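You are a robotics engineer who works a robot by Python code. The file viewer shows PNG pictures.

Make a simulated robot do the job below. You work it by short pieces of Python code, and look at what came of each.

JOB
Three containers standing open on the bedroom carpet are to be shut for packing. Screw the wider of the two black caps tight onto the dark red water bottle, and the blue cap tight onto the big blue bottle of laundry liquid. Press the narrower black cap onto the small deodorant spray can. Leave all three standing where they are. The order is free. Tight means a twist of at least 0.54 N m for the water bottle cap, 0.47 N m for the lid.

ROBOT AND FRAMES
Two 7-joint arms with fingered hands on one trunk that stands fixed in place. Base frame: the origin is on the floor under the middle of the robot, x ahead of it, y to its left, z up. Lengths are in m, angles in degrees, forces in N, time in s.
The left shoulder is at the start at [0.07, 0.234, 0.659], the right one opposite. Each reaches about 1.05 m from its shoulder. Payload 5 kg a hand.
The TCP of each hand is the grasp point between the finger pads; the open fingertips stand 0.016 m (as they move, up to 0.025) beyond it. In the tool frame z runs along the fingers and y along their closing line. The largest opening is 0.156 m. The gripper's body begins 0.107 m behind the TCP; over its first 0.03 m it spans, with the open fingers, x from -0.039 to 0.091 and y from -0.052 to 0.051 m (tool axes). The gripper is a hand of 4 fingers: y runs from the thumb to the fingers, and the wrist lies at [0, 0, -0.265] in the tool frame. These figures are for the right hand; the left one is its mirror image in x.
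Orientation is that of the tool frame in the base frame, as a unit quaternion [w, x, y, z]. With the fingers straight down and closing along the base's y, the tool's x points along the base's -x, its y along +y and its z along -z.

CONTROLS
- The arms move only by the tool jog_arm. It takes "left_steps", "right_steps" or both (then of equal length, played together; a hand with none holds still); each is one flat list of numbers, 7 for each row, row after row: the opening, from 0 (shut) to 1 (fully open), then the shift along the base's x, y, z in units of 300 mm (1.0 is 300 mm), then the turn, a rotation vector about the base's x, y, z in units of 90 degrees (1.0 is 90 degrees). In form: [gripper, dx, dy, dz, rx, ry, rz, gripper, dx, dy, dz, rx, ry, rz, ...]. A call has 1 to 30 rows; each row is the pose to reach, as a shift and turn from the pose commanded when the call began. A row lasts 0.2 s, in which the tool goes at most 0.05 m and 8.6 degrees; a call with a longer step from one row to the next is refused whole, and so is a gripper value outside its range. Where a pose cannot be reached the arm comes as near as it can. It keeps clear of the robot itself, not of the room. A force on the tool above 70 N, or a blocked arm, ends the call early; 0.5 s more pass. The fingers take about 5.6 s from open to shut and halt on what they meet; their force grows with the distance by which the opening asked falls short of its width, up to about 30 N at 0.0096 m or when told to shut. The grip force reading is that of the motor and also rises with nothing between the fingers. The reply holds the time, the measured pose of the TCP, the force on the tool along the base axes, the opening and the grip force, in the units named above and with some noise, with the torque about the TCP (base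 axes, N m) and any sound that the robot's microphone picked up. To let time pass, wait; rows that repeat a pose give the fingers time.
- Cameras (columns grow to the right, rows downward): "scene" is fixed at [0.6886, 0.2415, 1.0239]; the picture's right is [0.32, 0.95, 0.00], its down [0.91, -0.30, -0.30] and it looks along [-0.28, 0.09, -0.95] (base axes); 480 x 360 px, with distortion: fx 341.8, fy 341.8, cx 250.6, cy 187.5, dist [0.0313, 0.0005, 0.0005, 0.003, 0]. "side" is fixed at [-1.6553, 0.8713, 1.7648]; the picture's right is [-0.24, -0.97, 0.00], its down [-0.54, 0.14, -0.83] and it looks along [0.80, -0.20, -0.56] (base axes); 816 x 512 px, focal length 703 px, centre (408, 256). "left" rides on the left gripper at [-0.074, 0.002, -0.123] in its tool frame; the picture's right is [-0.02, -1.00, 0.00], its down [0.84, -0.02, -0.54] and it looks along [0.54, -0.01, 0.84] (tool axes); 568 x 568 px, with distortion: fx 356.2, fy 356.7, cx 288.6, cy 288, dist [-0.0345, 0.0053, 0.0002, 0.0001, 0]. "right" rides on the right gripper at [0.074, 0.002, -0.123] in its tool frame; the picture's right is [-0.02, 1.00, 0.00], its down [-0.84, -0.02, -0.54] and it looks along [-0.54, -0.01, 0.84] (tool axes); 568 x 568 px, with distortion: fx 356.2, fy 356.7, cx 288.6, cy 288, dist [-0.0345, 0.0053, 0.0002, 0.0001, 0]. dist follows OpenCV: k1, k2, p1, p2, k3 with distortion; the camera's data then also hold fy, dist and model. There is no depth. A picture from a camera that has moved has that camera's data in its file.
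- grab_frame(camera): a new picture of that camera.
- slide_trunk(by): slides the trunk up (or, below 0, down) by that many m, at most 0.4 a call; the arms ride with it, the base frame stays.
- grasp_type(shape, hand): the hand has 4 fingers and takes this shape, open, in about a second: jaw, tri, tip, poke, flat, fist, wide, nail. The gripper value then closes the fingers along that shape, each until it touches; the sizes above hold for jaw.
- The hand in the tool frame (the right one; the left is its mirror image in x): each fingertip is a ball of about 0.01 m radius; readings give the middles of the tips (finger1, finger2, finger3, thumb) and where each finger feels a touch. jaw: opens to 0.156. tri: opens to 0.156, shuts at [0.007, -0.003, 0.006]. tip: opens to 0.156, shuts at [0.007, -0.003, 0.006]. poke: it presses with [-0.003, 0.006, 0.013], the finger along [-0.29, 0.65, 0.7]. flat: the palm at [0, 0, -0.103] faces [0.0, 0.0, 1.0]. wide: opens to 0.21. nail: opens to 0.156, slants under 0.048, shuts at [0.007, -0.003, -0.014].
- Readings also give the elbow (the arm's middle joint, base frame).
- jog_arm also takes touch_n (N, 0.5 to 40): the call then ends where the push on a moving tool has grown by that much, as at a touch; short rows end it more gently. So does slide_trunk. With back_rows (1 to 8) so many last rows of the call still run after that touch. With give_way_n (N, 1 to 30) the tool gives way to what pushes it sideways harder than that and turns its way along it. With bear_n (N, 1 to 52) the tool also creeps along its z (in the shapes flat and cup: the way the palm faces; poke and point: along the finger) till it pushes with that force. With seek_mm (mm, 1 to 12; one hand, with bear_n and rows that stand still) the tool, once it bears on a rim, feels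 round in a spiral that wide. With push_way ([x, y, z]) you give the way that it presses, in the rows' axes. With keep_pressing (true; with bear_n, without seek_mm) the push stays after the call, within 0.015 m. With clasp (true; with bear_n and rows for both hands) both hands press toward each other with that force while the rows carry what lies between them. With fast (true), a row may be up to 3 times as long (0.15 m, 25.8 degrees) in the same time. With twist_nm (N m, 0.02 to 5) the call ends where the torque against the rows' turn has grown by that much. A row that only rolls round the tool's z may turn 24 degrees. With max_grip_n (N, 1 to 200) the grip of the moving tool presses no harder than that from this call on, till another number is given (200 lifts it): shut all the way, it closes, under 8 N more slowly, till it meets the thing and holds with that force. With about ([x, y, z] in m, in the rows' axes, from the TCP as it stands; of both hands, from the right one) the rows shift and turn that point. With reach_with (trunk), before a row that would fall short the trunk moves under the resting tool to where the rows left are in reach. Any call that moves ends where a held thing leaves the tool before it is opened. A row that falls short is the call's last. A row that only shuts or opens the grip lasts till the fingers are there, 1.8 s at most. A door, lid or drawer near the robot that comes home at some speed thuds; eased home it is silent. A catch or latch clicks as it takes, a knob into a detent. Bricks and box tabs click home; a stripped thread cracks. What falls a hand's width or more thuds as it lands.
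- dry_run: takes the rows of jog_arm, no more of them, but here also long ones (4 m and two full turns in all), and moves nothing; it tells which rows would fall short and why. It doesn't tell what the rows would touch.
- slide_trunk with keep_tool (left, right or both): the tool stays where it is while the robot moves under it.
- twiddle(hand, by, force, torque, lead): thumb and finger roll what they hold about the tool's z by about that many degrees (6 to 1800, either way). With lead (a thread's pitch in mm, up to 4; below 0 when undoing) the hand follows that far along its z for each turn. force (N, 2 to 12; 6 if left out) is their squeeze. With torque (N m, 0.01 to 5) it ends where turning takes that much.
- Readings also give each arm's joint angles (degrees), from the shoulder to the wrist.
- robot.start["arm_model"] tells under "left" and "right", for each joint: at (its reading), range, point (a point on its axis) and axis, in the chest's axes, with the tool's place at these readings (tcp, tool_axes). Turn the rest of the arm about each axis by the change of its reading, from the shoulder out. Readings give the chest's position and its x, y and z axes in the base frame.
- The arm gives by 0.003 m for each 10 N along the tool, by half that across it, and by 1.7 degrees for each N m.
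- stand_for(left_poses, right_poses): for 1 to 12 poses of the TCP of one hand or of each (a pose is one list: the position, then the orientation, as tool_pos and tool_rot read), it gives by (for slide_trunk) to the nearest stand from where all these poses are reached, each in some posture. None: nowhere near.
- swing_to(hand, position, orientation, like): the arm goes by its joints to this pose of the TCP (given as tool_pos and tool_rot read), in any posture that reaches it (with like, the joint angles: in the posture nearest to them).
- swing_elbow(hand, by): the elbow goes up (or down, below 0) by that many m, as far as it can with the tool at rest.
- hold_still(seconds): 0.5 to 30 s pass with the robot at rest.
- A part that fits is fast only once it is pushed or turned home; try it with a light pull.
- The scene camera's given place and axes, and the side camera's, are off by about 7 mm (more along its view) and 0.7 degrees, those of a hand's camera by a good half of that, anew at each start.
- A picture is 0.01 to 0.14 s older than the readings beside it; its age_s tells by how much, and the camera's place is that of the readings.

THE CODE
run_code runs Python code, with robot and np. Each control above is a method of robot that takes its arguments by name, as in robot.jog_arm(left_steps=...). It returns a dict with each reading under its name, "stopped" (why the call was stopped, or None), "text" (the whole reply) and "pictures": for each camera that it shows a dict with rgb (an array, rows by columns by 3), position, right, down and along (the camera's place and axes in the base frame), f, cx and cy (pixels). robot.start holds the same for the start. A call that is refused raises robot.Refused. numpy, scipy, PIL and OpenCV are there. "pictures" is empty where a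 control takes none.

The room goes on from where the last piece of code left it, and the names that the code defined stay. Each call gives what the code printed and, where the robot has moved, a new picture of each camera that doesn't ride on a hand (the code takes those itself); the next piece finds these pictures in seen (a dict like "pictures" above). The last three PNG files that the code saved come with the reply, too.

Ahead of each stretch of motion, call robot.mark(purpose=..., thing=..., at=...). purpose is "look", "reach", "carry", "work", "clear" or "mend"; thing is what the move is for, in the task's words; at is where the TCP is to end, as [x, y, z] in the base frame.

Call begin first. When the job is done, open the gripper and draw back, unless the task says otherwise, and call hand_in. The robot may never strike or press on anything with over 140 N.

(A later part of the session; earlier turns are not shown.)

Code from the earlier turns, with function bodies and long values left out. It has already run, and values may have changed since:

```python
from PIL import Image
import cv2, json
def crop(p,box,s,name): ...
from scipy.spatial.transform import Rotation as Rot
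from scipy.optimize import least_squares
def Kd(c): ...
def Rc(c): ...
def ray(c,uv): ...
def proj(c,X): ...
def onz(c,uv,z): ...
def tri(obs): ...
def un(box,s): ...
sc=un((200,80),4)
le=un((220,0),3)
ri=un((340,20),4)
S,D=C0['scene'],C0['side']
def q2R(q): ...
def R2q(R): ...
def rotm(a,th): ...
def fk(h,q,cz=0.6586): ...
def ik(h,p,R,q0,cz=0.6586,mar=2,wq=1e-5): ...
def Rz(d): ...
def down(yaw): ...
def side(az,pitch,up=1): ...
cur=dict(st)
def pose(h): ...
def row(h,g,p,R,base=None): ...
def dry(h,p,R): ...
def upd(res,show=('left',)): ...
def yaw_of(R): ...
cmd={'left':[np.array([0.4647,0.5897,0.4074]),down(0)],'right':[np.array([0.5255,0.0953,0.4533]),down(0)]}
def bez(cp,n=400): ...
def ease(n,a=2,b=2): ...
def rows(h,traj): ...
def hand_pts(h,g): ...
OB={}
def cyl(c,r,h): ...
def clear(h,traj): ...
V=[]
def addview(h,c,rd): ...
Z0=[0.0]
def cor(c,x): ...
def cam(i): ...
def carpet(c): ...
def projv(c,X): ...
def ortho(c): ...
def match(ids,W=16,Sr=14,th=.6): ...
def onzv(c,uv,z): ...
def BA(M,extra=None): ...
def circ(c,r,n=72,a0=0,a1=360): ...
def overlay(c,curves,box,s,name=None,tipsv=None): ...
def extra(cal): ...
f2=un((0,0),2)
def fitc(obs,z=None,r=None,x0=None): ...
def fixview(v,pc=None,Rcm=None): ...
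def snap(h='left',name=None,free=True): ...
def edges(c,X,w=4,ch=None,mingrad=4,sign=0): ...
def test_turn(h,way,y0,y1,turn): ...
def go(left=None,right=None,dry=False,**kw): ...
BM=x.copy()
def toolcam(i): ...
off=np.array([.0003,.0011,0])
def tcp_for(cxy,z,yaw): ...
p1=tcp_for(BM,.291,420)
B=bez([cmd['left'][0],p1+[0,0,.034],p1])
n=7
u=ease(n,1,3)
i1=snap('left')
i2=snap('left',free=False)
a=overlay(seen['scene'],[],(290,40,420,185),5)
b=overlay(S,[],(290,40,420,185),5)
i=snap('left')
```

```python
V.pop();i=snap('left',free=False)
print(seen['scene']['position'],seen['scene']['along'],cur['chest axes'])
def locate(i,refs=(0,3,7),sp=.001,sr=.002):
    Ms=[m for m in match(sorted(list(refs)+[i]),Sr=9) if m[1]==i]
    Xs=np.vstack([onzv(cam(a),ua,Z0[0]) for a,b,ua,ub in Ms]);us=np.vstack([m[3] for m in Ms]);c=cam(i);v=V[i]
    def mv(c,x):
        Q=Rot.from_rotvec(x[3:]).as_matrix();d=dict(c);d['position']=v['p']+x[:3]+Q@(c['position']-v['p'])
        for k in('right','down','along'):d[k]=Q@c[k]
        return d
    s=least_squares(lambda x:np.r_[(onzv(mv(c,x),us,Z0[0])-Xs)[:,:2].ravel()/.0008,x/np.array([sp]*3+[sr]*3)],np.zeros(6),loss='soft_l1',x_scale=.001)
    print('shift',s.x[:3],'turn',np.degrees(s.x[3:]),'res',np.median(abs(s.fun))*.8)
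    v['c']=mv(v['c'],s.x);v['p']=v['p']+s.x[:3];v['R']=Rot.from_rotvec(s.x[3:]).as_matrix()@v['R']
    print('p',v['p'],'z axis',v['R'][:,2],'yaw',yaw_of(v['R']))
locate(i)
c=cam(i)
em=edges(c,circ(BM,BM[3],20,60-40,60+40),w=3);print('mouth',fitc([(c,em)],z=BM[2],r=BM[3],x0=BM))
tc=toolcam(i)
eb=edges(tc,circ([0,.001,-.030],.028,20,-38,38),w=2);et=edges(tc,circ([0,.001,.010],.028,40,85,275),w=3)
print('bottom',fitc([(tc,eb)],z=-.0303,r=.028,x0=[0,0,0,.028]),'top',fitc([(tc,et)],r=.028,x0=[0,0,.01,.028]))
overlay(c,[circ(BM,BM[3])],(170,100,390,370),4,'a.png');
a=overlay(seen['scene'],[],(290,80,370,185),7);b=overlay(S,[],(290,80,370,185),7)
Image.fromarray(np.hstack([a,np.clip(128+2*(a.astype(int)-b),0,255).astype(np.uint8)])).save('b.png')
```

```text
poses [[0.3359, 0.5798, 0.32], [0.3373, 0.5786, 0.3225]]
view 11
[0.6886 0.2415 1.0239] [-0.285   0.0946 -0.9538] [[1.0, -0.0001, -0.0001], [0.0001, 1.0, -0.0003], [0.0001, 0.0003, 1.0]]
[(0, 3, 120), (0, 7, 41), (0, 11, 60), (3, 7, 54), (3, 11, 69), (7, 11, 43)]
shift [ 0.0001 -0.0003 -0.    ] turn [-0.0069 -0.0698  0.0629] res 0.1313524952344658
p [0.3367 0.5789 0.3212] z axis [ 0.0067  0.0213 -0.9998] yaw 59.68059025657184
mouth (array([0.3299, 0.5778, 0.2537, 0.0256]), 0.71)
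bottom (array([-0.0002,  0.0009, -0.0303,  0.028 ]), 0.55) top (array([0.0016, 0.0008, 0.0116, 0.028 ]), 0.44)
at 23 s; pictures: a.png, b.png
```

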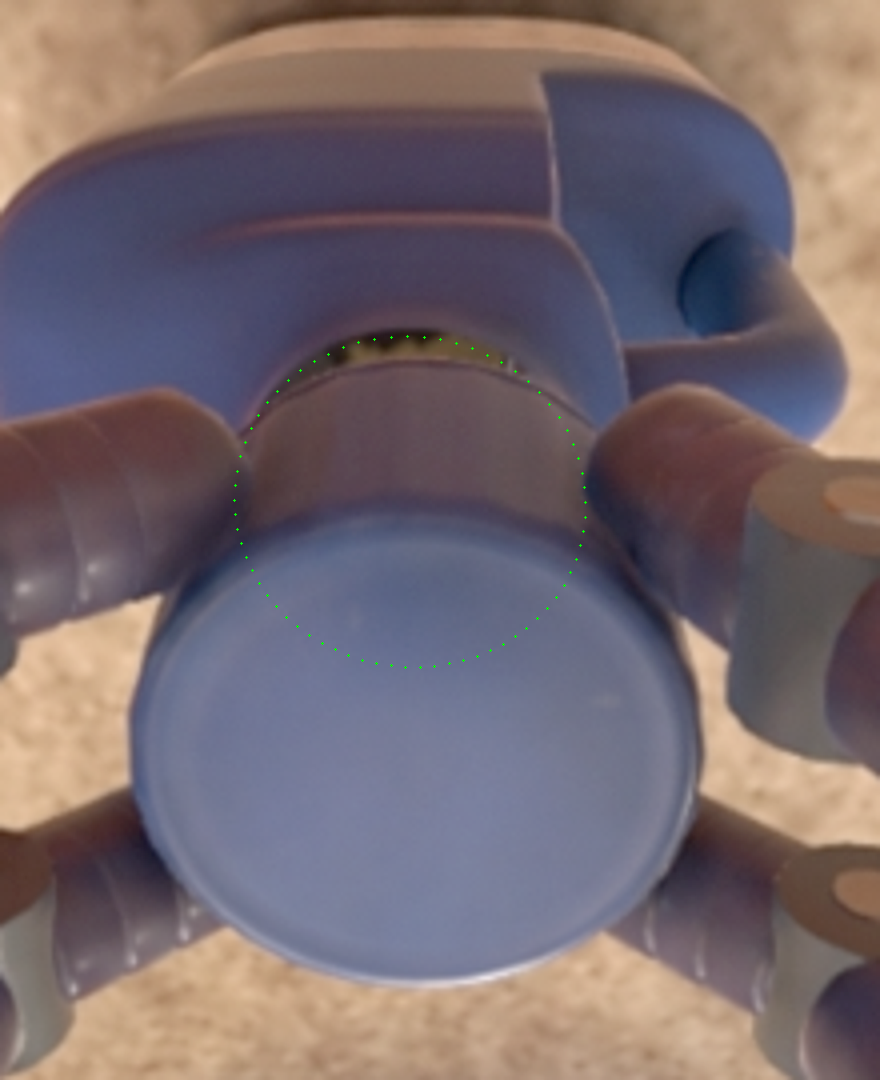

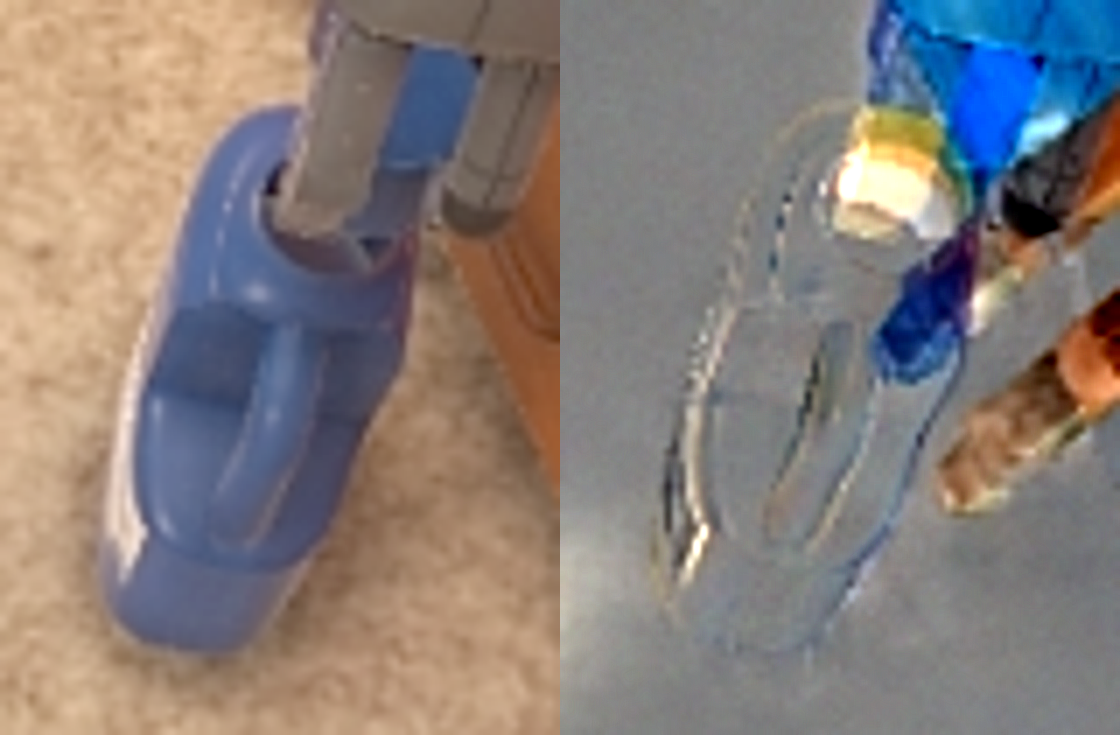

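```python
BM[:2]=[.3311,.5773];off=np.array([.0003,.0008,0])
cmd['left']=[V[11]['p'].copy(),V[11]['R'].copy()]
p1=tcp_for(BM,.321,420)
robot.mark(purpose='carry',thing='blue cap',at=[float(p1[0]),float(p1[1]),.29])
T=[(0,p1-[0,0,d],down(420)) for d in [0,.002]+list(np.arange(.005,.052,.004))]
res=go(left=T,touch_n=5)
i=snap('left',free=False);locate(i)
a=overlay(cam(i),[circ(BM,BM[3])],(170,100,390,345),4)
Image.fromarray(np.hstack([a,overlay(robot.grab_frame(camera='side')['pictures']['side'],[],(310,230,400,370),7)])).save('a.png')
```

```text
left rows 14 max step 0.005 m 1.3 deg
clock: 26.5
left_tool_pos: [0.3326, 0.5777, 0.2788]
left_tool_rot: [0.0, -0.5, 0.866, -0.001]
left_ft_force: [-0.8, -1.2, 2.2]
left_wrist_torque: [-0.02, -0.11, 0.02]
left_width: 0.036
left_grasp_force: 30.0
left_shape: jaw
left_fingertips: [[-0.0226, 0.0254, 0.0041], [0.0217, 0.0275, 0.0048], [0.0215, -0.0257, 0.004], [-0.0237, -0.024, 0.0051]]
left_touch: [[-0.0177, 0.0222, 0.0052], [0.0197, 0.0223, 0.0045], [0.0184, -0.0209, 0.0049], [-0.0199, -0.0198, 0.0055]]
left_joint angles: [15.5, 128.9, -56.0, 130.1, 104.1, -41.3, 158.9]
left_elbow: [0.031, 0.5249, 0.8581]
left joints allow a turn about the tool's z of: [330.0, -40.0]
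trunk travel left (down, up): [-0.044, 0.896]
chest position: [-0.0005, 0.0002, 0.6578]
stopped in row 14 (left hand): the force on the tool changed by as much as was asked; the commanded pose now lies on the row's line, as far along as the tool got
stopped: stopped in row 14 (left hand): the force on the tool changed by as much as was asked; the commanded pose now lies on the row's line, as far along as the tool got
poses [[0.3326, 0.5777, 0.2788], [0.3321, 0.5762, 0.278]]
view 12
[(0, 3, 120), (0, 7, 41), (0, 12, 54), (3, 7, 54), (3, 12, 60), (7, 12, 39)]
shift [-0.0007 -0.      0.0008] turn [-0.0047 -0.1303  0.0561] res 0.15715985889974693
p [0.3316 0.5769 0.2792] z axis [ 0.0028 -0.0023 -1.    ] yaw 60.17890566570129
at 26 s; pictures: scene, side, a.png
```

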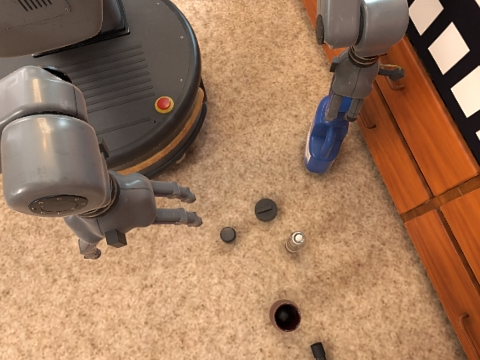

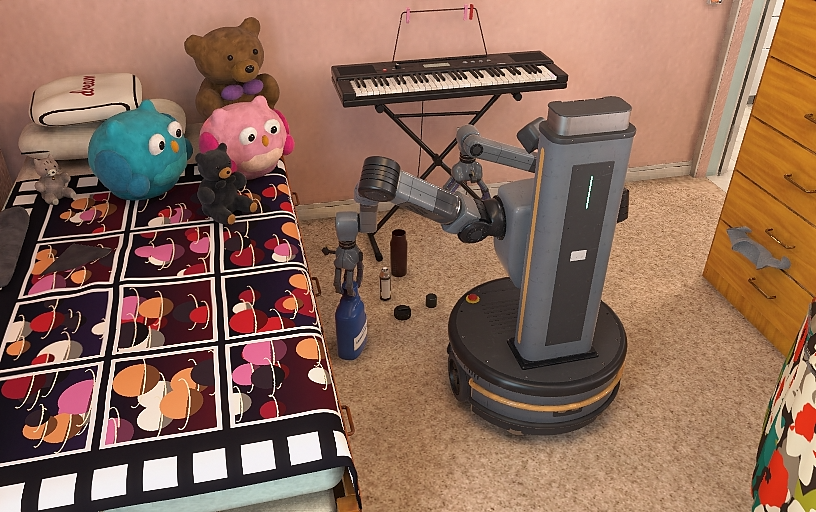

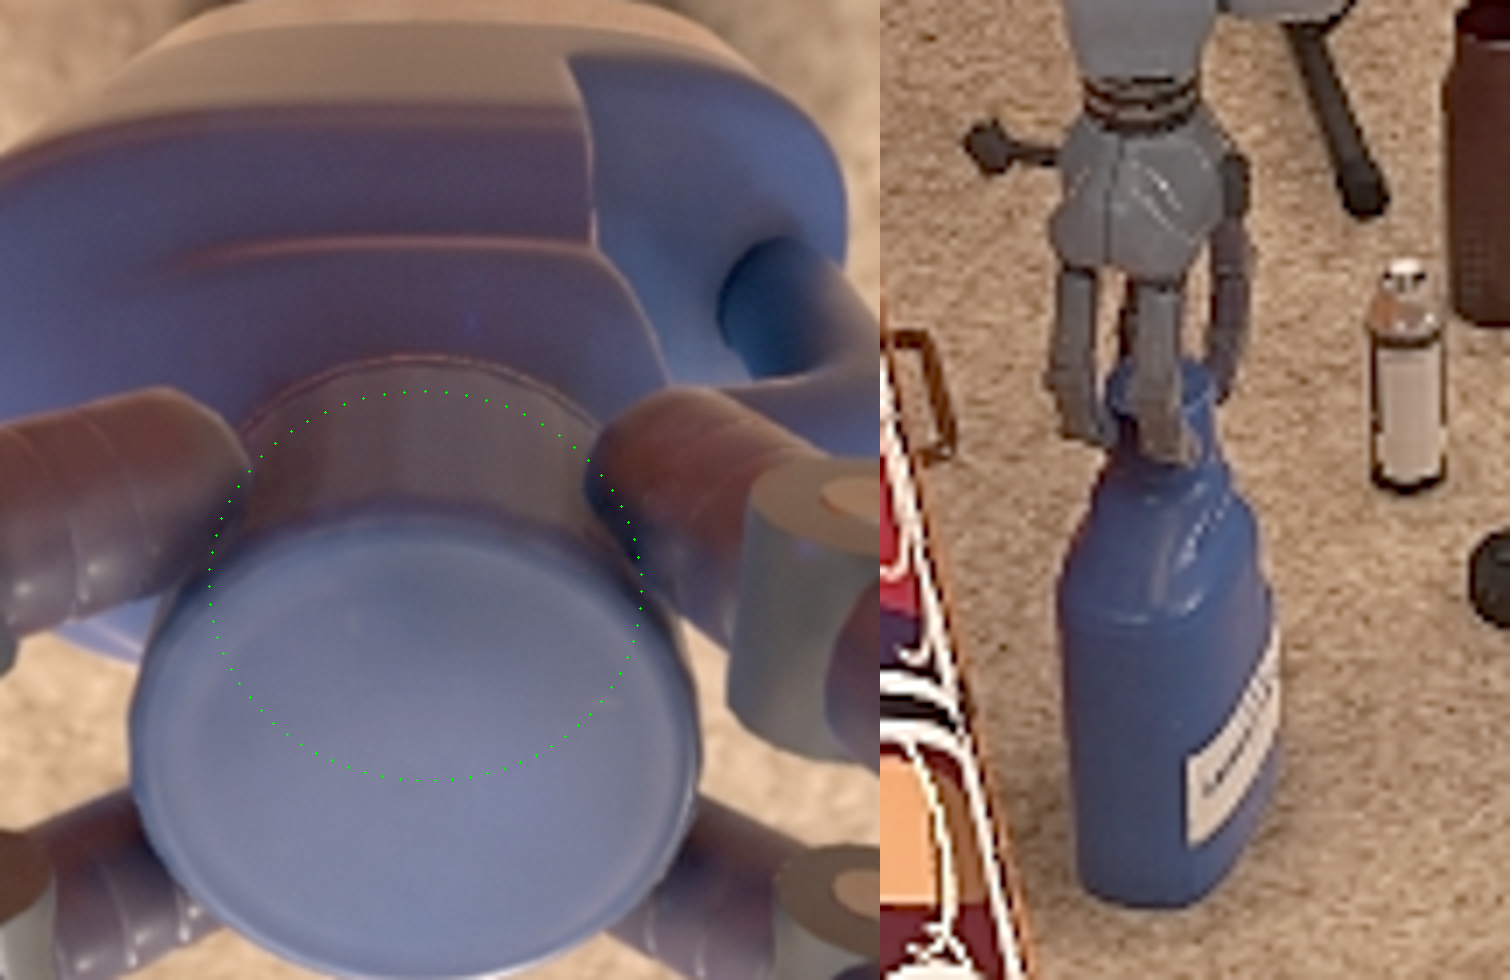

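```python
def screw(steps,g=0,use_off=True,**kw):
    p0,R0=cmd['left'];c0=p0+R0@off;T=[]
    for a in np.cumsum(steps):
        R=Rz(-a)@R0;T.append((g,c0-R@off if use_off else p0,R))
    return go(left=T,**kw)
def look2(name,box=(290,60,380,185),boxs=(310,235,400,360),s=6):
    a=overlay(robot.grab_frame(camera='scene')['pictures']['scene'],[],box,s);b=overlay(S,[],box,s)
    Image.fromarray(np.hstack([a,b,overlay(robot.grab_frame(camera='side')['pictures']['side'],[],boxs,s)])).save(name)
robot.mark(purpose='work',thing='blue cap',at=[.331,.577,.275])
res=screw([6,12]+[15]*11+[12,10]+[8]*15,bear_n=14,twist_nm=.3)
print('yaw',yaw_of(pose('left')[1])%360)
i=snap('left','a.png',free=False);look2('b.png')
```

```text
left rows 30 max step 0.000 m 15.0 deg
clock: 31.5
left_tool_pos: [0.3304, 0.5789, 0.2755]
left_tool_rot: [-0.004, 0.99, -0.138, 0.0]
left_ft_force: [-0.7, -0.8, 2.5]
left_wrist_torque: [0.07, -0.03, 0.1]
left_width: 0.0365
left_grasp_force: 29.8
left_shape: jaw
left_fingertips: [[-0.0226, 0.0254, 0.0041], [0.0217, 0.0275, 0.0048], [0.0215, -0.0257, 0.004], [-0.0241, -0.0241, 0.0052]]
left_touch: [[-0.0182, 0.0224, 0.005], [0.0194, 0.0224, 0.0049], [0.0187, -0.0212, 0.006], [-0.0205, -0.0197, 0.0055]]
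left_joint angles: [28.8, 124.3, -64.8, 130.2, 96.1, -48.5, -94.5]
left_elbow: [-0.0031, 0.5441, 0.8201]
left joints allow a turn about the tool's z of: [70.0, -270.0]
trunk travel left (down, up): [-0.044, 0.896]
chest position: [-0.0005, 0.0001, 0.6576]
stopped in row 23 (left hand): the torque grew by the amount asked; the commanded pose is now the measured one
stopped: stopped in row 23 (left hand): the torque grew by the amount asked; the commanded pose is now the measured one
yaw 164.12915017332486
poses [[0.3304, 0.5789, 0.2755], [0.3321, 0.5792, 0.2758]]
view 13
at 32 s; pictures: scene, side, a.png, b.png
```

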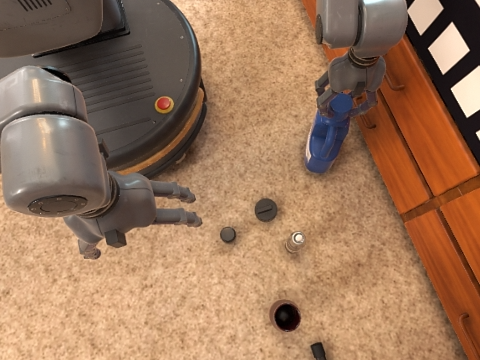

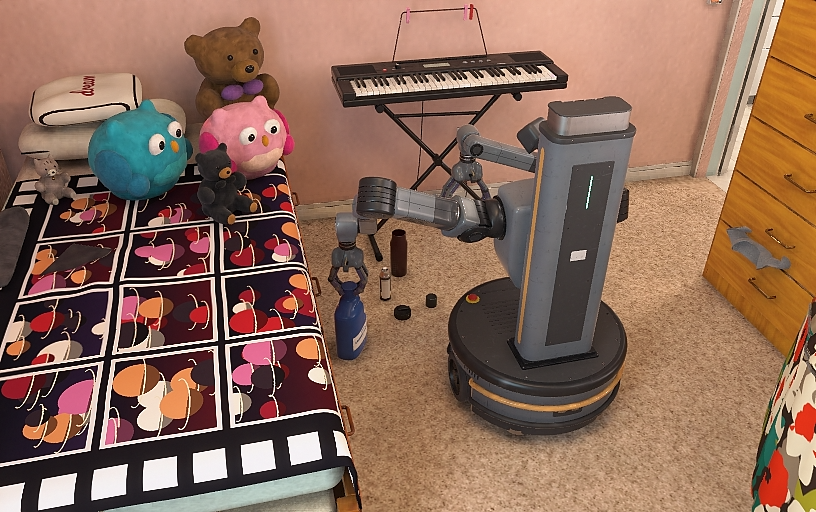

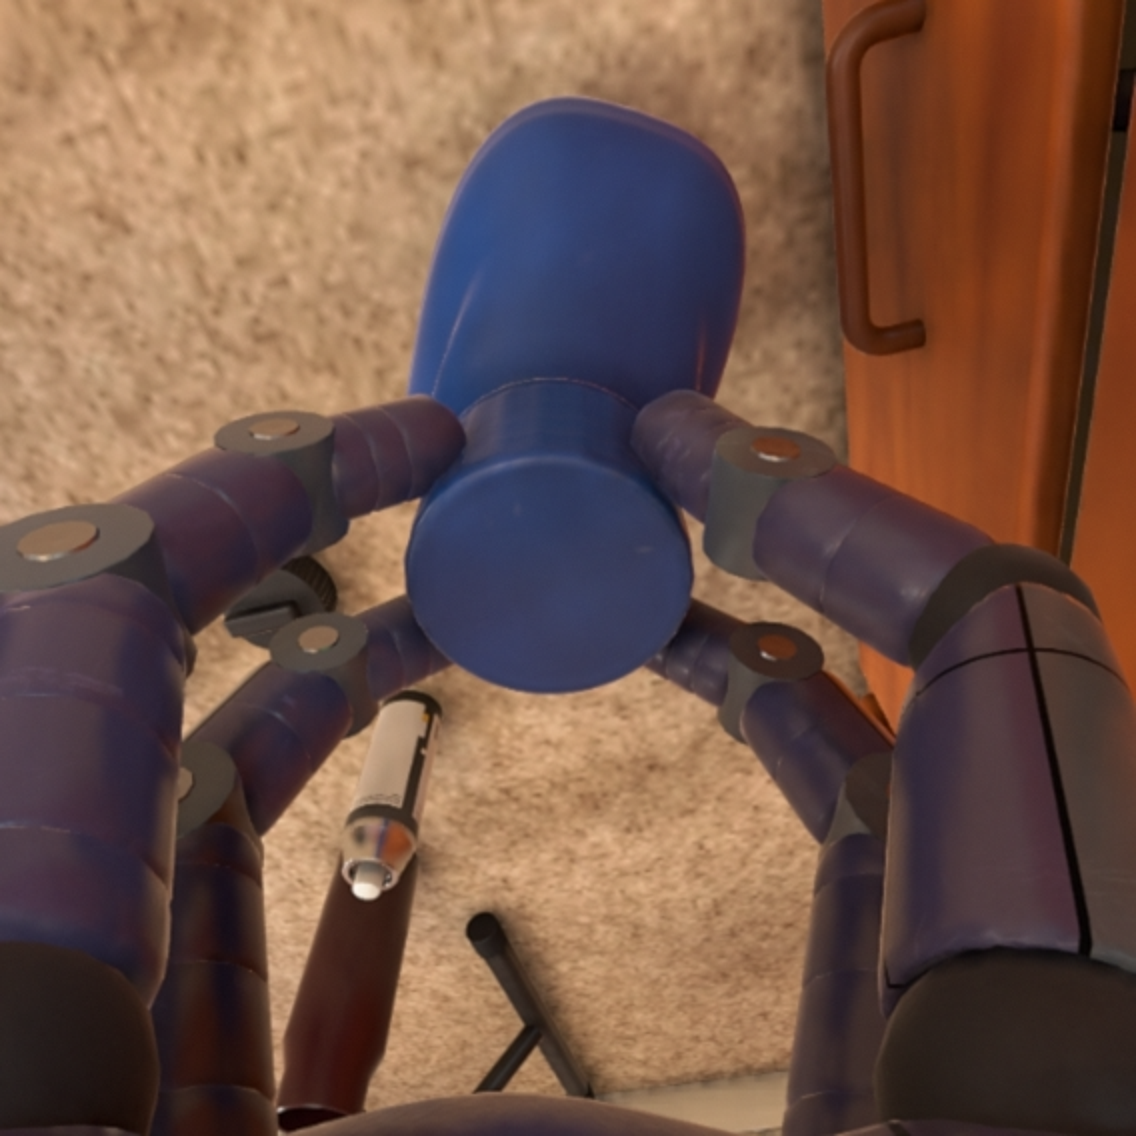

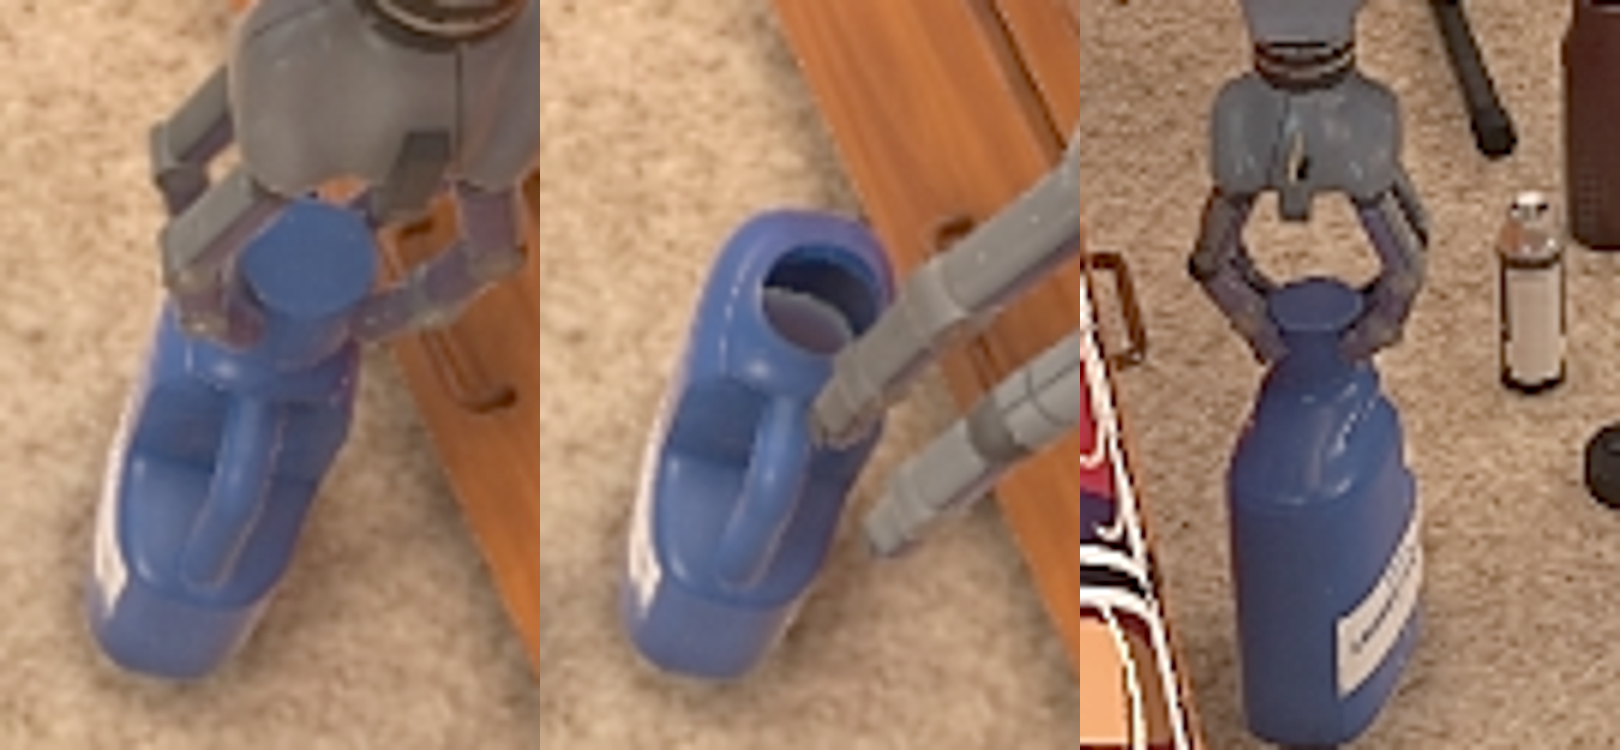

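```python
res=screw([0,0,1]+[2.5]*10,use_off=False,bear_n=22,twist_nm=.62)
print('yaw',yaw_of(pose('left')[1])%360)
i=snap('left','a.png',free=False);look2('b.png')
```

```text
left rows 13 max step 0.000 m 2.5 deg
clock: 35.0
left_tool_pos: [0.3325, 0.5826, 0.2766]
left_tool_rot: [-0.003, 0.972, -0.235, -0.002]
left_ft_force: [-0.8, -0.4, 3.8]
left_wrist_torque: [0.01, 0.03, 0.12]
left_width: 0.036
left_grasp_force: 30.7
left_shape: jaw
left_fingertips: [[-0.0217, 0.0273, 0.0053], [0.0218, 0.0259, 0.0043], [0.0215, -0.0257, 0.004], [-0.0241, -0.0241, 0.0052]]
left_touch: [[-0.0176, 0.0222, 0.0056], [0.0186, 0.0223, 0.0054], [0.018, -0.0212, 0.0053], [-0.0207, -0.0191, 0.0057]]
left_joint angles: [29.0, 124.1, -65.0, 129.8, 96.2, -48.8, -106.1]
left_elbow: [-0.0022, 0.5435, 0.818]
left joints allow a turn about the tool's z of: [60.0, -280.0]
trunk travel left (down, up): [-0.044, 0.896]
chest position: [-0.0005, 0.0001, 0.6576]
stopped in row 9 (left hand): the torque grew by the amount asked; the commanded pose is now the measured one
stopped: stopped in row 9 (left hand): the torque grew by the amount asked; the commanded pose is now the measured one
yaw 152.81762160135096
poses [[0.3325, 0.5826, 0.2766], [0.3325, 0.5813, 0.2745]]
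view 14
at 35 s; pictures: scene, side, a.png, b.png
```

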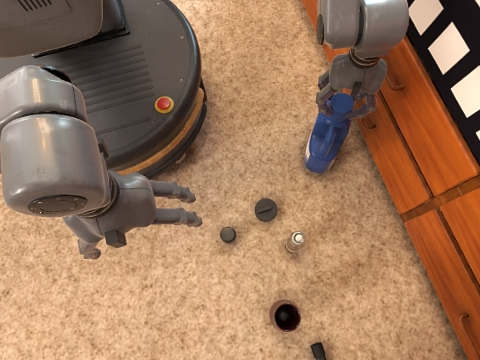

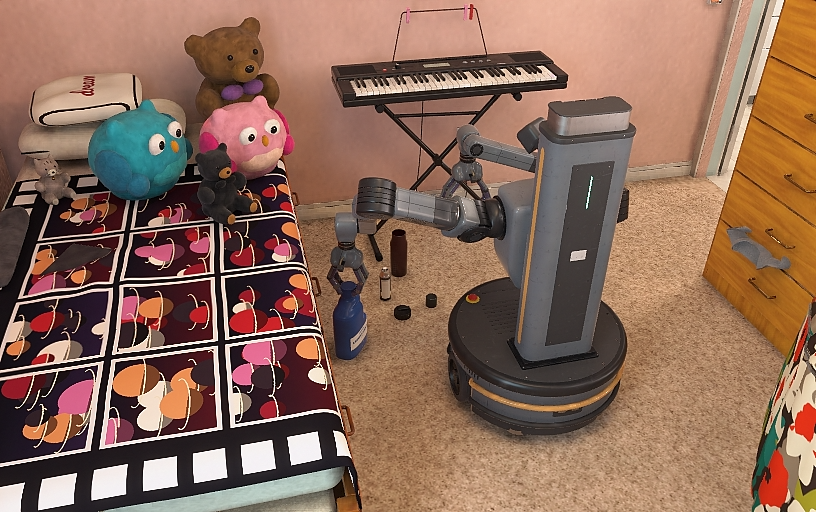

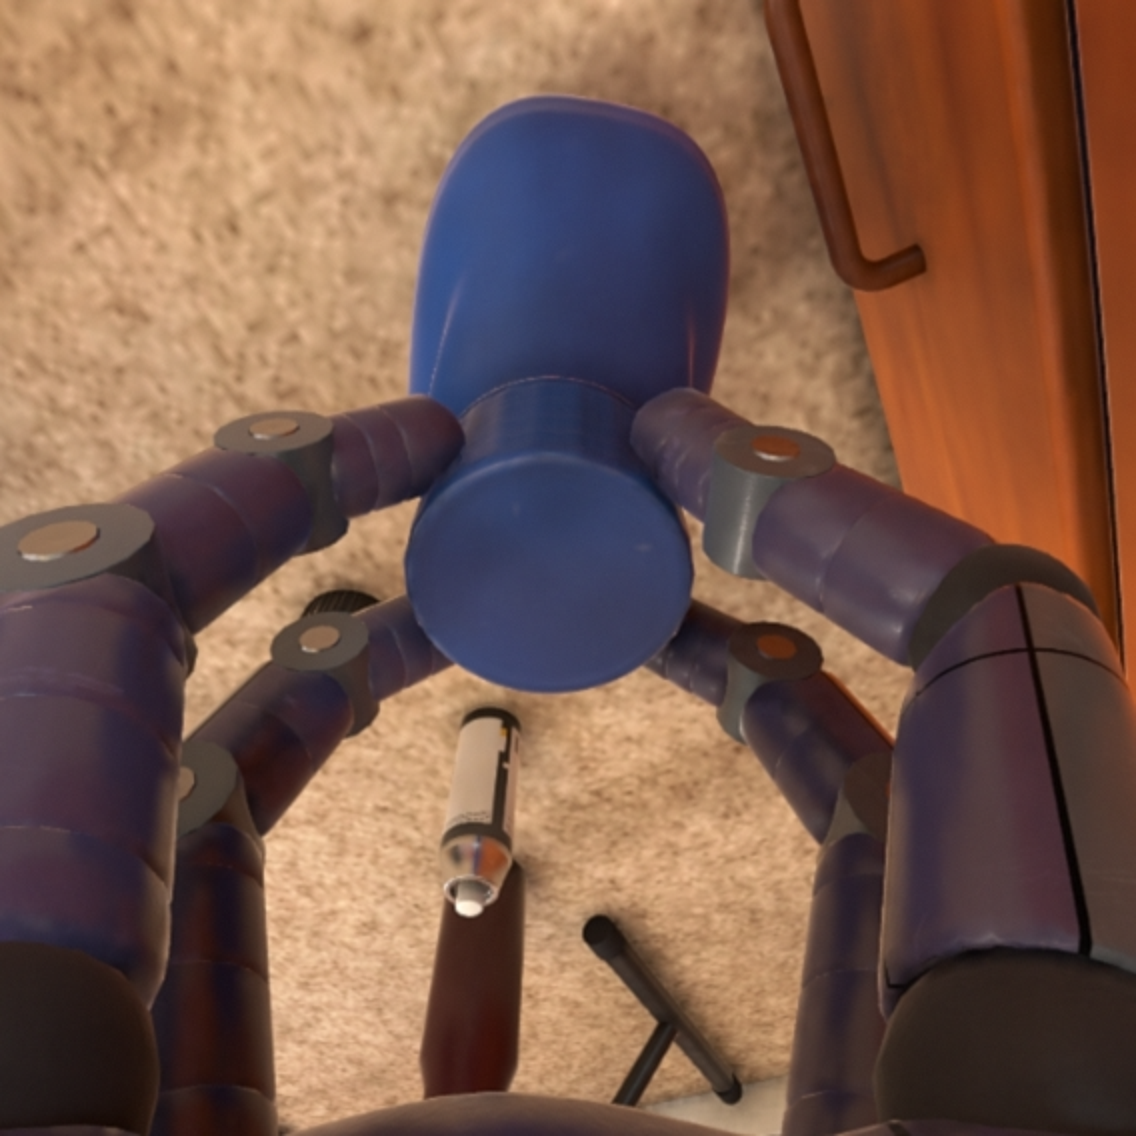

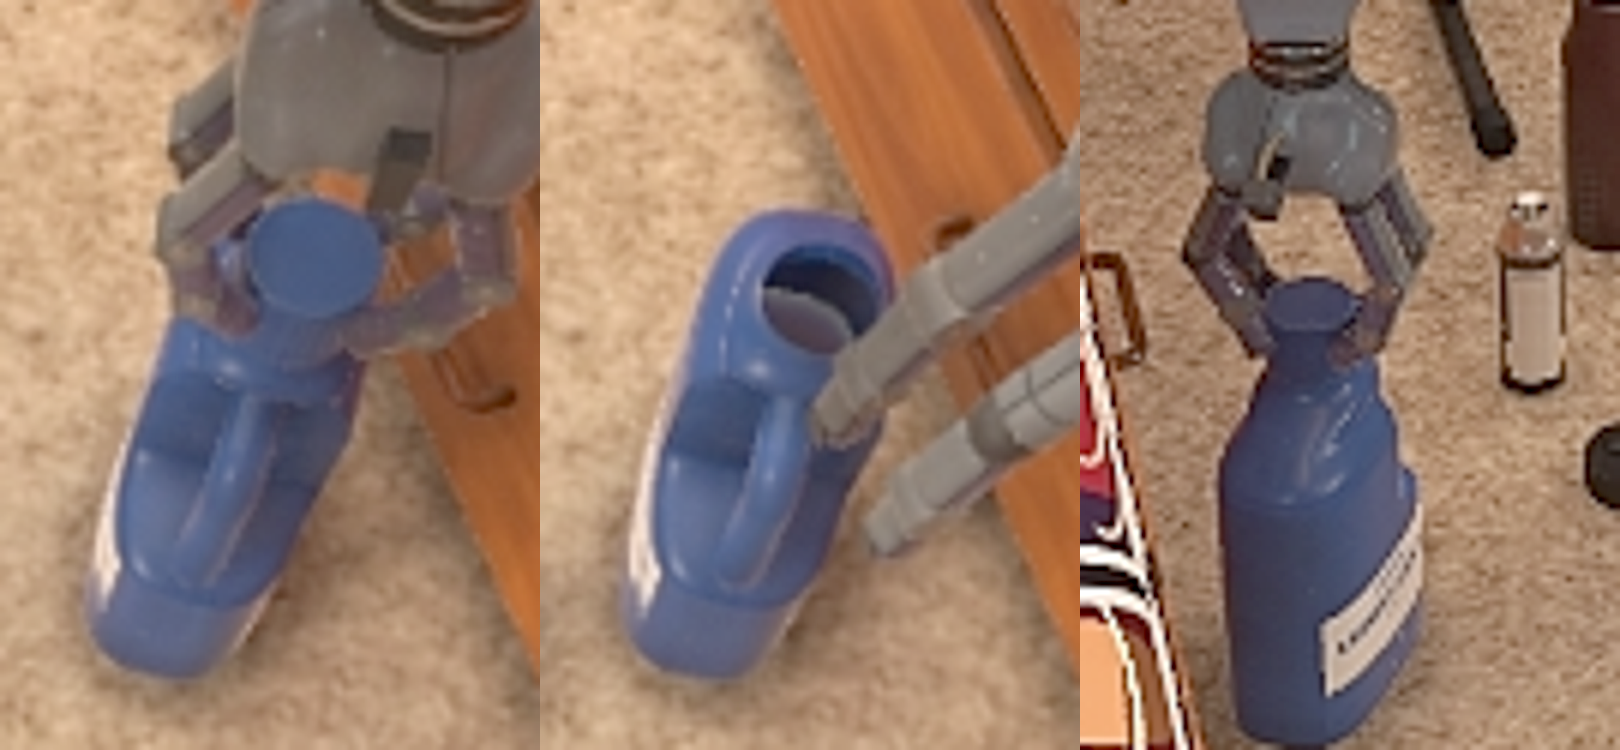

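```python
locate(13);locate(14)
print('bar',tri([(cam(3),sc(259,515)),(cam(0),le(752,392)),(cam(1),ri(537,208)),(cam(7),f2(918,432))]))
print('small',tri([(cam(3),sc(111,617)),(cam(1),ri(151,350))]))
print('redmouth',tri([(cam(3),sc(350,949)),(cam(1),ri(410,1219))]))
print('cantop',tri([(cam(3),sc(395,629)),(cam(1),ri(765,675)),(cam(13),f2(366,889)),(cam(14),f2(468,907))]))
def multi(curves,ctr,ids,half,name,size=480):
    ims=[]
    for i in ids:
        c=cam(i);uv=projv(c,np.array(ctr));hh=int(half*c['f']/((np.array(ctr)-c['position'])@c['along']))
        b=(int(uv[0])-hh,int(uv[1])-hh,int(uv[0])+hh,int(uv[1])+hh)
        im=overlay(c,curves,b,(size+.01)/(2*hh));ims.append(im[:size,:size])
    Image.fromarray(np.hstack(ims)).save(name)
multi([circ([.467,.343,.025],.033,40),circ([.467,.343,0],.033,40)],[.467,.343,.02],[0,1,7],.06,'a.png')
multi([circ([.757,.294,.20],.028,40),circ([.757,.294,0],.036,40),circ([.757,.294,.165],.036,40)],[.757,.294,.12],[3,1,14],.11,'b.png')
```

```text
[(0, 3, 120), (0, 7, 41), (0, 13, 26), (3, 7, 54), (3, 13, 120)]
shift [0.0006 0.0012 0.    ] turn [-0.0197  0.0539  0.0248] res 0.07928681121707748
p [0.3318 0.5802 0.2757] z axis [ 0.0001  0.0071 -1.    ] yaw 164.1615828598732
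[(0, 3, 120), (0, 7, 41), (0, 14, 29), (3, 7, 54), (3, 14, 120)]
shift [0.0007 0.0005 0.0003] turn [ 0.0523 -0.0827  0.0375] res 0.09094164672368565
p [0.3332 0.5825 0.2759] z axis [-0.0007  0.0069 -1.    ] yaw 152.8760884590396
bar (array([0.4709, 0.3449, 0.0363]), [array([-0. ,  0.4]), array([-0.5,  1.1]), array([0.2, 0.6]), array([-0.1,  0.2])])
small (array([0.51  , 0.2192, 0.0417]), [array([ 0., -0.]), array([-0.,  0.])])
redmouth (array([0.7587, 0.2968, 0.2043]), [array([ 0.1, -0.2]), array([-0.3,  0.2])])
cantop (array([0.5929, 0.3923, 0.1531]), [array([ 0.3, -0.2]), array([-0.1,  1.2]), array([-0.6, -0.3]), array([-0.4, -0.6])])
at 35 s; pictures: a.png, b.png
```

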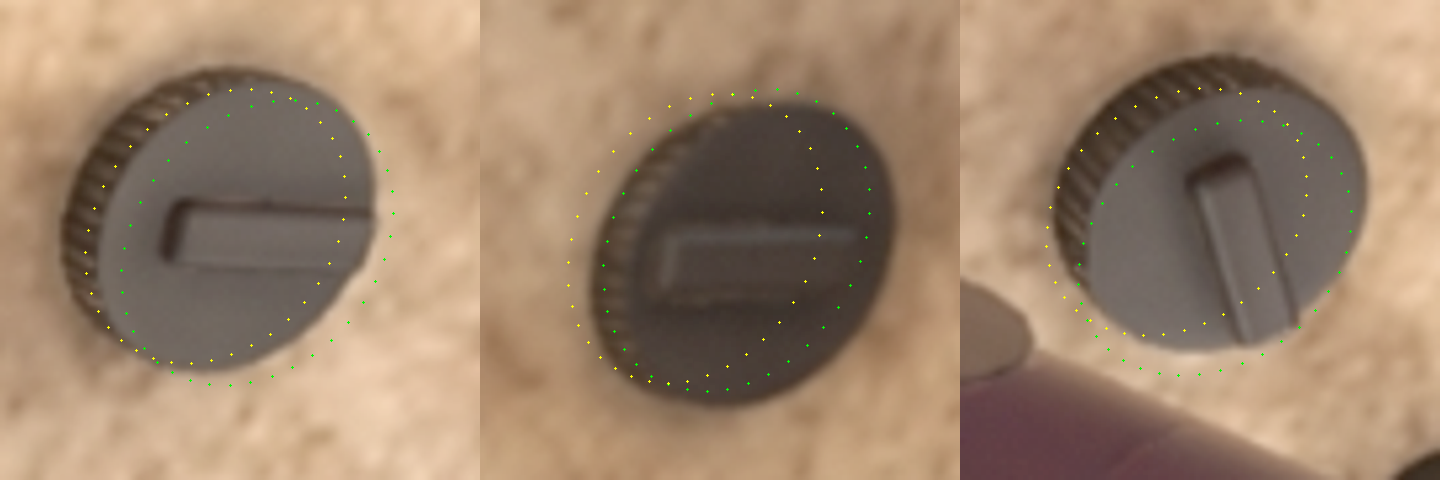

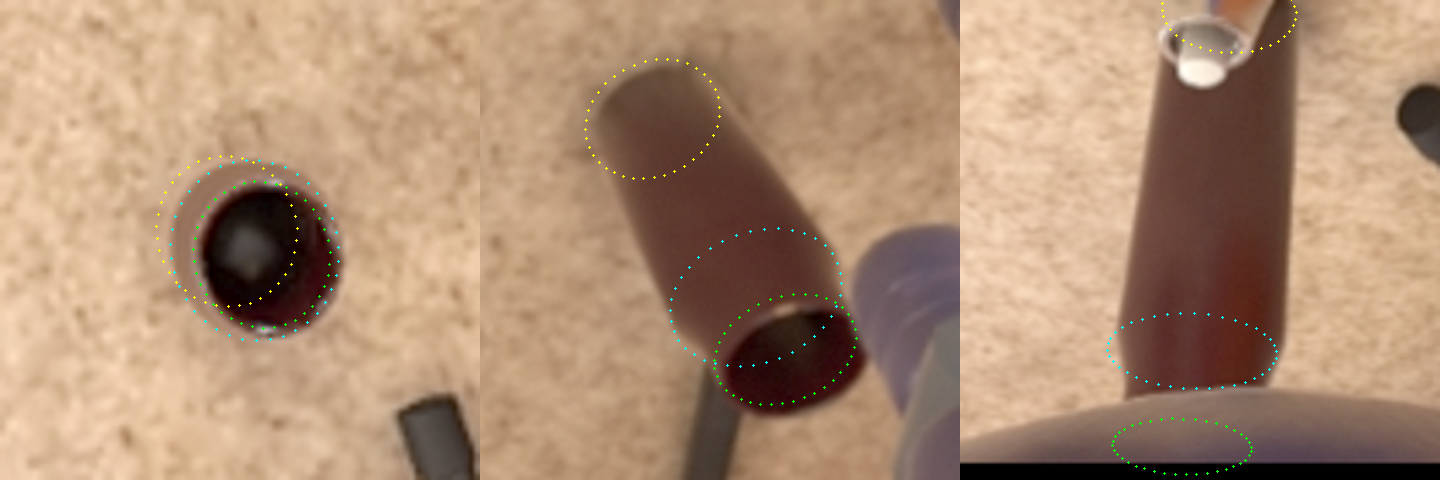

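```python
from scipy.spatial import ConvexHull
def hull(c,X):
    uv=projv(c,X);return ConvexHull(uv),uv
def sil_edges(c,X,w=3,keep=None):
    H,uv=hull(c,X);poly=uv[np.r_[H.vertices,H.vertices[0]]];s=np.r_[0,np.cumsum(np.linalg.norm(np.diff(poly,axis=0),axis=1))]
    ss=np.linspace(0,s[-1],80,endpoint=False);Q=np.c_[np.interp(ss,s,poly[:,0]),np.interp(ss,s,poly[:,1])]
    t=np.roll(Q,-1,0)-np.roll(Q,1,0);t/=np.linalg.norm(t,axis=1)[:,None];nn=np.c_[t[:,1],-t[:,0]]
    im=cv2.GaussianBlur((c['rgb'][...,1].astype(np.float32)/255)**1.5*255,(0,0),.5);d=np.arange(-w,w+.01,.2);out=[]
    for p,n_ in zip(Q,nn):
        if keep and not keep(p): continue
        q=(p+d[:,None]*n_).astype(np.float32);v=cv2.remap(im,q[None,:,0],q[None,:,1],cv2.INTER_CUBIC)[0];g=np.convolve(np.gradient(v)*5,np.ones(5)/5,'same');k=g.argmax()
        if 2<k<len(d)-3 and g[k]>8: out.append(q[k])
    return np.array(out,float)
def silfit(model,x0,cams,w=3,keep=None,prior=None):
    x=np.array(x0,float)
    for it in range(3):
        E=[sil_edges(c,model(x),w,keep) for c in cams]
        def f(x):
            o=[]
            for c,e in zip(cams,E):
                H,_=hull(c,model(x));o.append((e@H.equations[:,:2].T+H.equations[:,2]).max(1))
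            if prior is not None: o.append((x-x0)/prior)
            return np.concatenate(o)
        s=least_squares(f,x,loss='soft_l1',f_scale=.4,x_scale=.001);x=s.x
    print(x,'n',[len(e) for e in E],'med px',np.median(abs(s.fun)).round(2));return x
cylm=lambda x:np.vstack([circ([x[0],x[1],.001],x[2]),circ([x[0],x[1],x[3]],x[2])])
WC=silfit(cylm,[.471,.345,.034,.024],[cam(i) for i in(0,1,7,3)])
SC=silfit(cylm,[.51,.219,.022,.041],[cam(i) for i in(1,3)])
redm=lambda x:np.vstack([circ([x[0],x[1],.004],x[2]),circ([x[0],x[1],.165],x[2]),circ([x[0],x[1],x[3]],x[4])])
RB=silfit(redm,[.7587,.2968,.035,.204,.028],[cam(i) for i in(1,3,13,14)])
OB['can']=cyl((.593,.392),.024,.155);OB['red']=cyl(RB,.036,.23)
cmd['left']=[V[14]['p'].copy(),V[14]['R'].copy()]
for yp in(250,290,330):
  for yb in(400,440,470):
    W=[(np.array([.333,.582,.33]),153),(np.array([.40,.47,.33]),(153+yp)/2),(np.array([.46,.36,.22]),yp-20),(np.array([WC[0],WC[1],.021]),yp),(np.array([.5,.33,.2]),yp+40),(np.array([RB[0],RB[1],.27]),yb),(np.array([RB[0],RB[1],.21]),yb)]
    T=[(0,p,down(y)) for p,y in W]+[(0,W[-1][0],down(yb-30*k)) for k in range(1,14)]
    print(yp,yb,end=' ');go(left=T,dry=True)
```

```text
[0.4708 0.3496 0.0341 0.0259] n [80, 80, 80, 80] med px 0.2
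[0.5101 0.2189 0.0225 0.0423] n [74, 80] med px 0.19
[0.7586 0.2965 0.0357 0.2112 0.0238] n [66, 70, 61, 52] med px 0.44
250 400 left rows 20 max step 0.270 m 110.0 deg
left hand would fall short: row 19, 20 (row 19: joint 7 at its end (1 is at the shoulder); short by 0.0 m and 26.0 degrees; another posture of the arm reaches the last pose; with reach_with the robot looks for a place from which the rows are in reach)
250 440 left rows 20 max step 0.270 m 150.0 deg
left hand would fall short: row 20 (row 20: joint 7 at its end (1 is at the shoulder); short by 0.0 m and 16.0 degrees; another posture of the arm reaches the last pose; with reach_with the robot looks for a place from which the rows are in reach)
250 470 left rows 20 max step 0.270 m 180.0 deg
Traceback (most recent call last):
  File "code28", line 38, in <module>
    print(yp,yb,end=' ');go(left=T,dry=True)
                         ~~^^^^^^^^^^^^^^^^^
  File "code17", line 7, in go
    t=robot.dry_run(**a)['text']
      ~~~~~~~~~~~~~^^^^^
Refused: -4.476210812461533 is not a number from -4.44444 to 4.44444
at 35 s; pictures: scene, side
```

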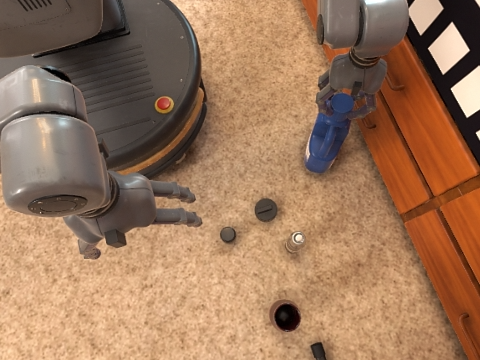

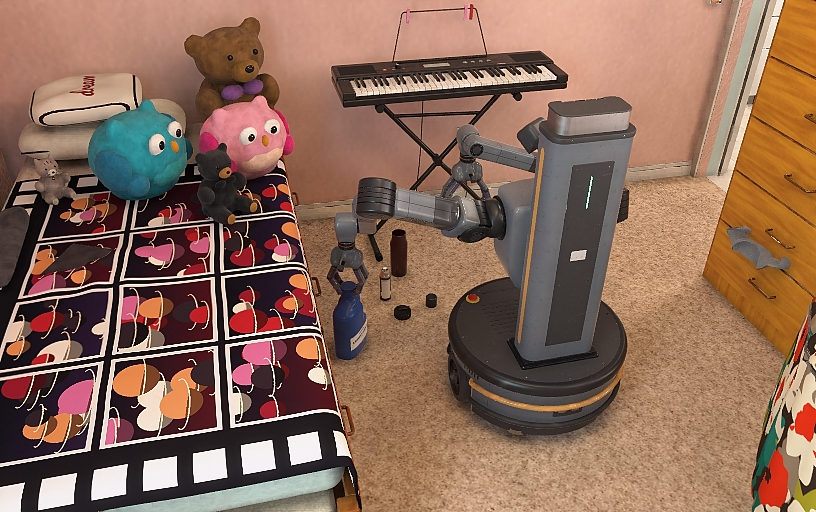

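```python
p0,R0=cmd['left'];y0=yaw_of(R0)%360
OB['blue']=np.vstack([OB['blue'],cyl(p0,.028,.287)[-60:]])
pu=p0+[0,0,.022]
Ta=[(.45,p0,R0),(.46,p0+[0,0,.008],R0),(.47,pu,down(y0))]
pg=np.array([WC[0],WC[1],.0225])
B=bez([pu,pu+[0,0,.09],(.41,.46,.40),(pg[0],pg[1],.30),(pg[0],pg[1],.2),pg]);n=22;u=ease(n,2,6);w=np.r_[0,ease(n-5,2,3),1,1,1,1]
Tb=[(min(.55,.47+.02*i),B(u[i]),down(y0+(250-y0)*w[i])) for i in range(n)]
clear('left',Tb[1:])
if go(left=Ta+Tb,dry=True):
    robot.mark(purpose='clear',thing='blue cap',at=[float(x) for x in pu])
    go(left=Ta)
    robot.mark(purpose='reach',thing='wider black cap',at=[float(x) for x in pg])
    go(left=Tb)
    i=snap('left','a.png');locate(i);look2('b.png')
```

```text
blue clear 0.020 at row 0; can clear 0.036 at row 17; red clear 0.183 at row 18; bed clear 0.053 at row 0; 
left rows 25 max step 0.030 m 6.7 deg
every row is in reach
left rows 3 max step 0.014 m 0.4 deg
clock: 37.3
left_tool_pos: [0.3308, 0.5816, 0.2952]
left_tool_rot: [0.0, 0.971, -0.239, -0.001]
left_ft_force: [0.4, -0.9, 0.6]
left_wrist_torque: [0.02, -0.02, 0.03]
left_width: 0.0724
left_grasp_force: 0.1
left_shape: jaw
left_fingertips: [[-0.0215, 0.0457, 0.0054], [0.0219, 0.0462, 0.0059], [0.0219, -0.0458, 0.0062], [-0.0222, -0.0458, 0.0066]]
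left_joint angles: [30.7, 126.0, -63.8, 130.4, 99.5, -51.0, -108.7]
left_elbow: [-0.0101, 0.536, 0.8233]
left joints allow a turn about the tool's z of: [60.0, -300.0]
trunk travel left (down, up): [-0.044, 0.896]
chest position: [-0.0004, 0.0002, 0.6578]
stopped: None
left rows 22 max step 0.030 m 6.7 deg
clock: 42.0
left_tool_pos: [0.4704, 0.348, 0.0189]
left_tool_rot: [0.002, 0.822, 0.569, 0.001]
left_ft_force: [0.5, 0.0, -0.1]
left_wrist_torque: [0.0, -0.01, -0.02]
left_width: 0.0854
left_grasp_force: 0.0
left_shape: jaw
left_fingertips: [[-0.0222, 0.0524, 0.0057], [0.0224, 0.0525, 0.0059], [0.0222, -0.0533, 0.007], [-0.0226, -0.0519, 0.0057]]
left_joint angles: [8.2, 60.3, -48.4, 106.3, 47.3, -67.0, 20.0]
left_elbow: [0.1223, 0.5245, 0.4669]
left joints allow a turn about the tool's z of: [200.0, -180.0]
trunk travel left (down, up): [-0.044, 0.896]
chest position: [-0.0004, 0.0003, 0.6578]
stopped: None
poses [[0.4704, 0.348, 0.0189], [0.47, 0.3496, 0.0198], [0.4708, 0.3496, 0.0225]]
view 15
[(0, 3, 120), (0, 7, 41), (0, 15, 52), (3, 7, 54), (3, 15, 73), (7, 15, 24)]
shift [ 0.0002 -0.0002 -0.0013] turn [ 0.0192 -0.0156 -0.0788] res 0.10661155089430885
p [0.4705 0.3488 0.0191] z axis [ 0.0024 -0.0003 -1.    ] yaw -110.49923052376074
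at 42 s; pictures: scene, side, a.png, b.png
```

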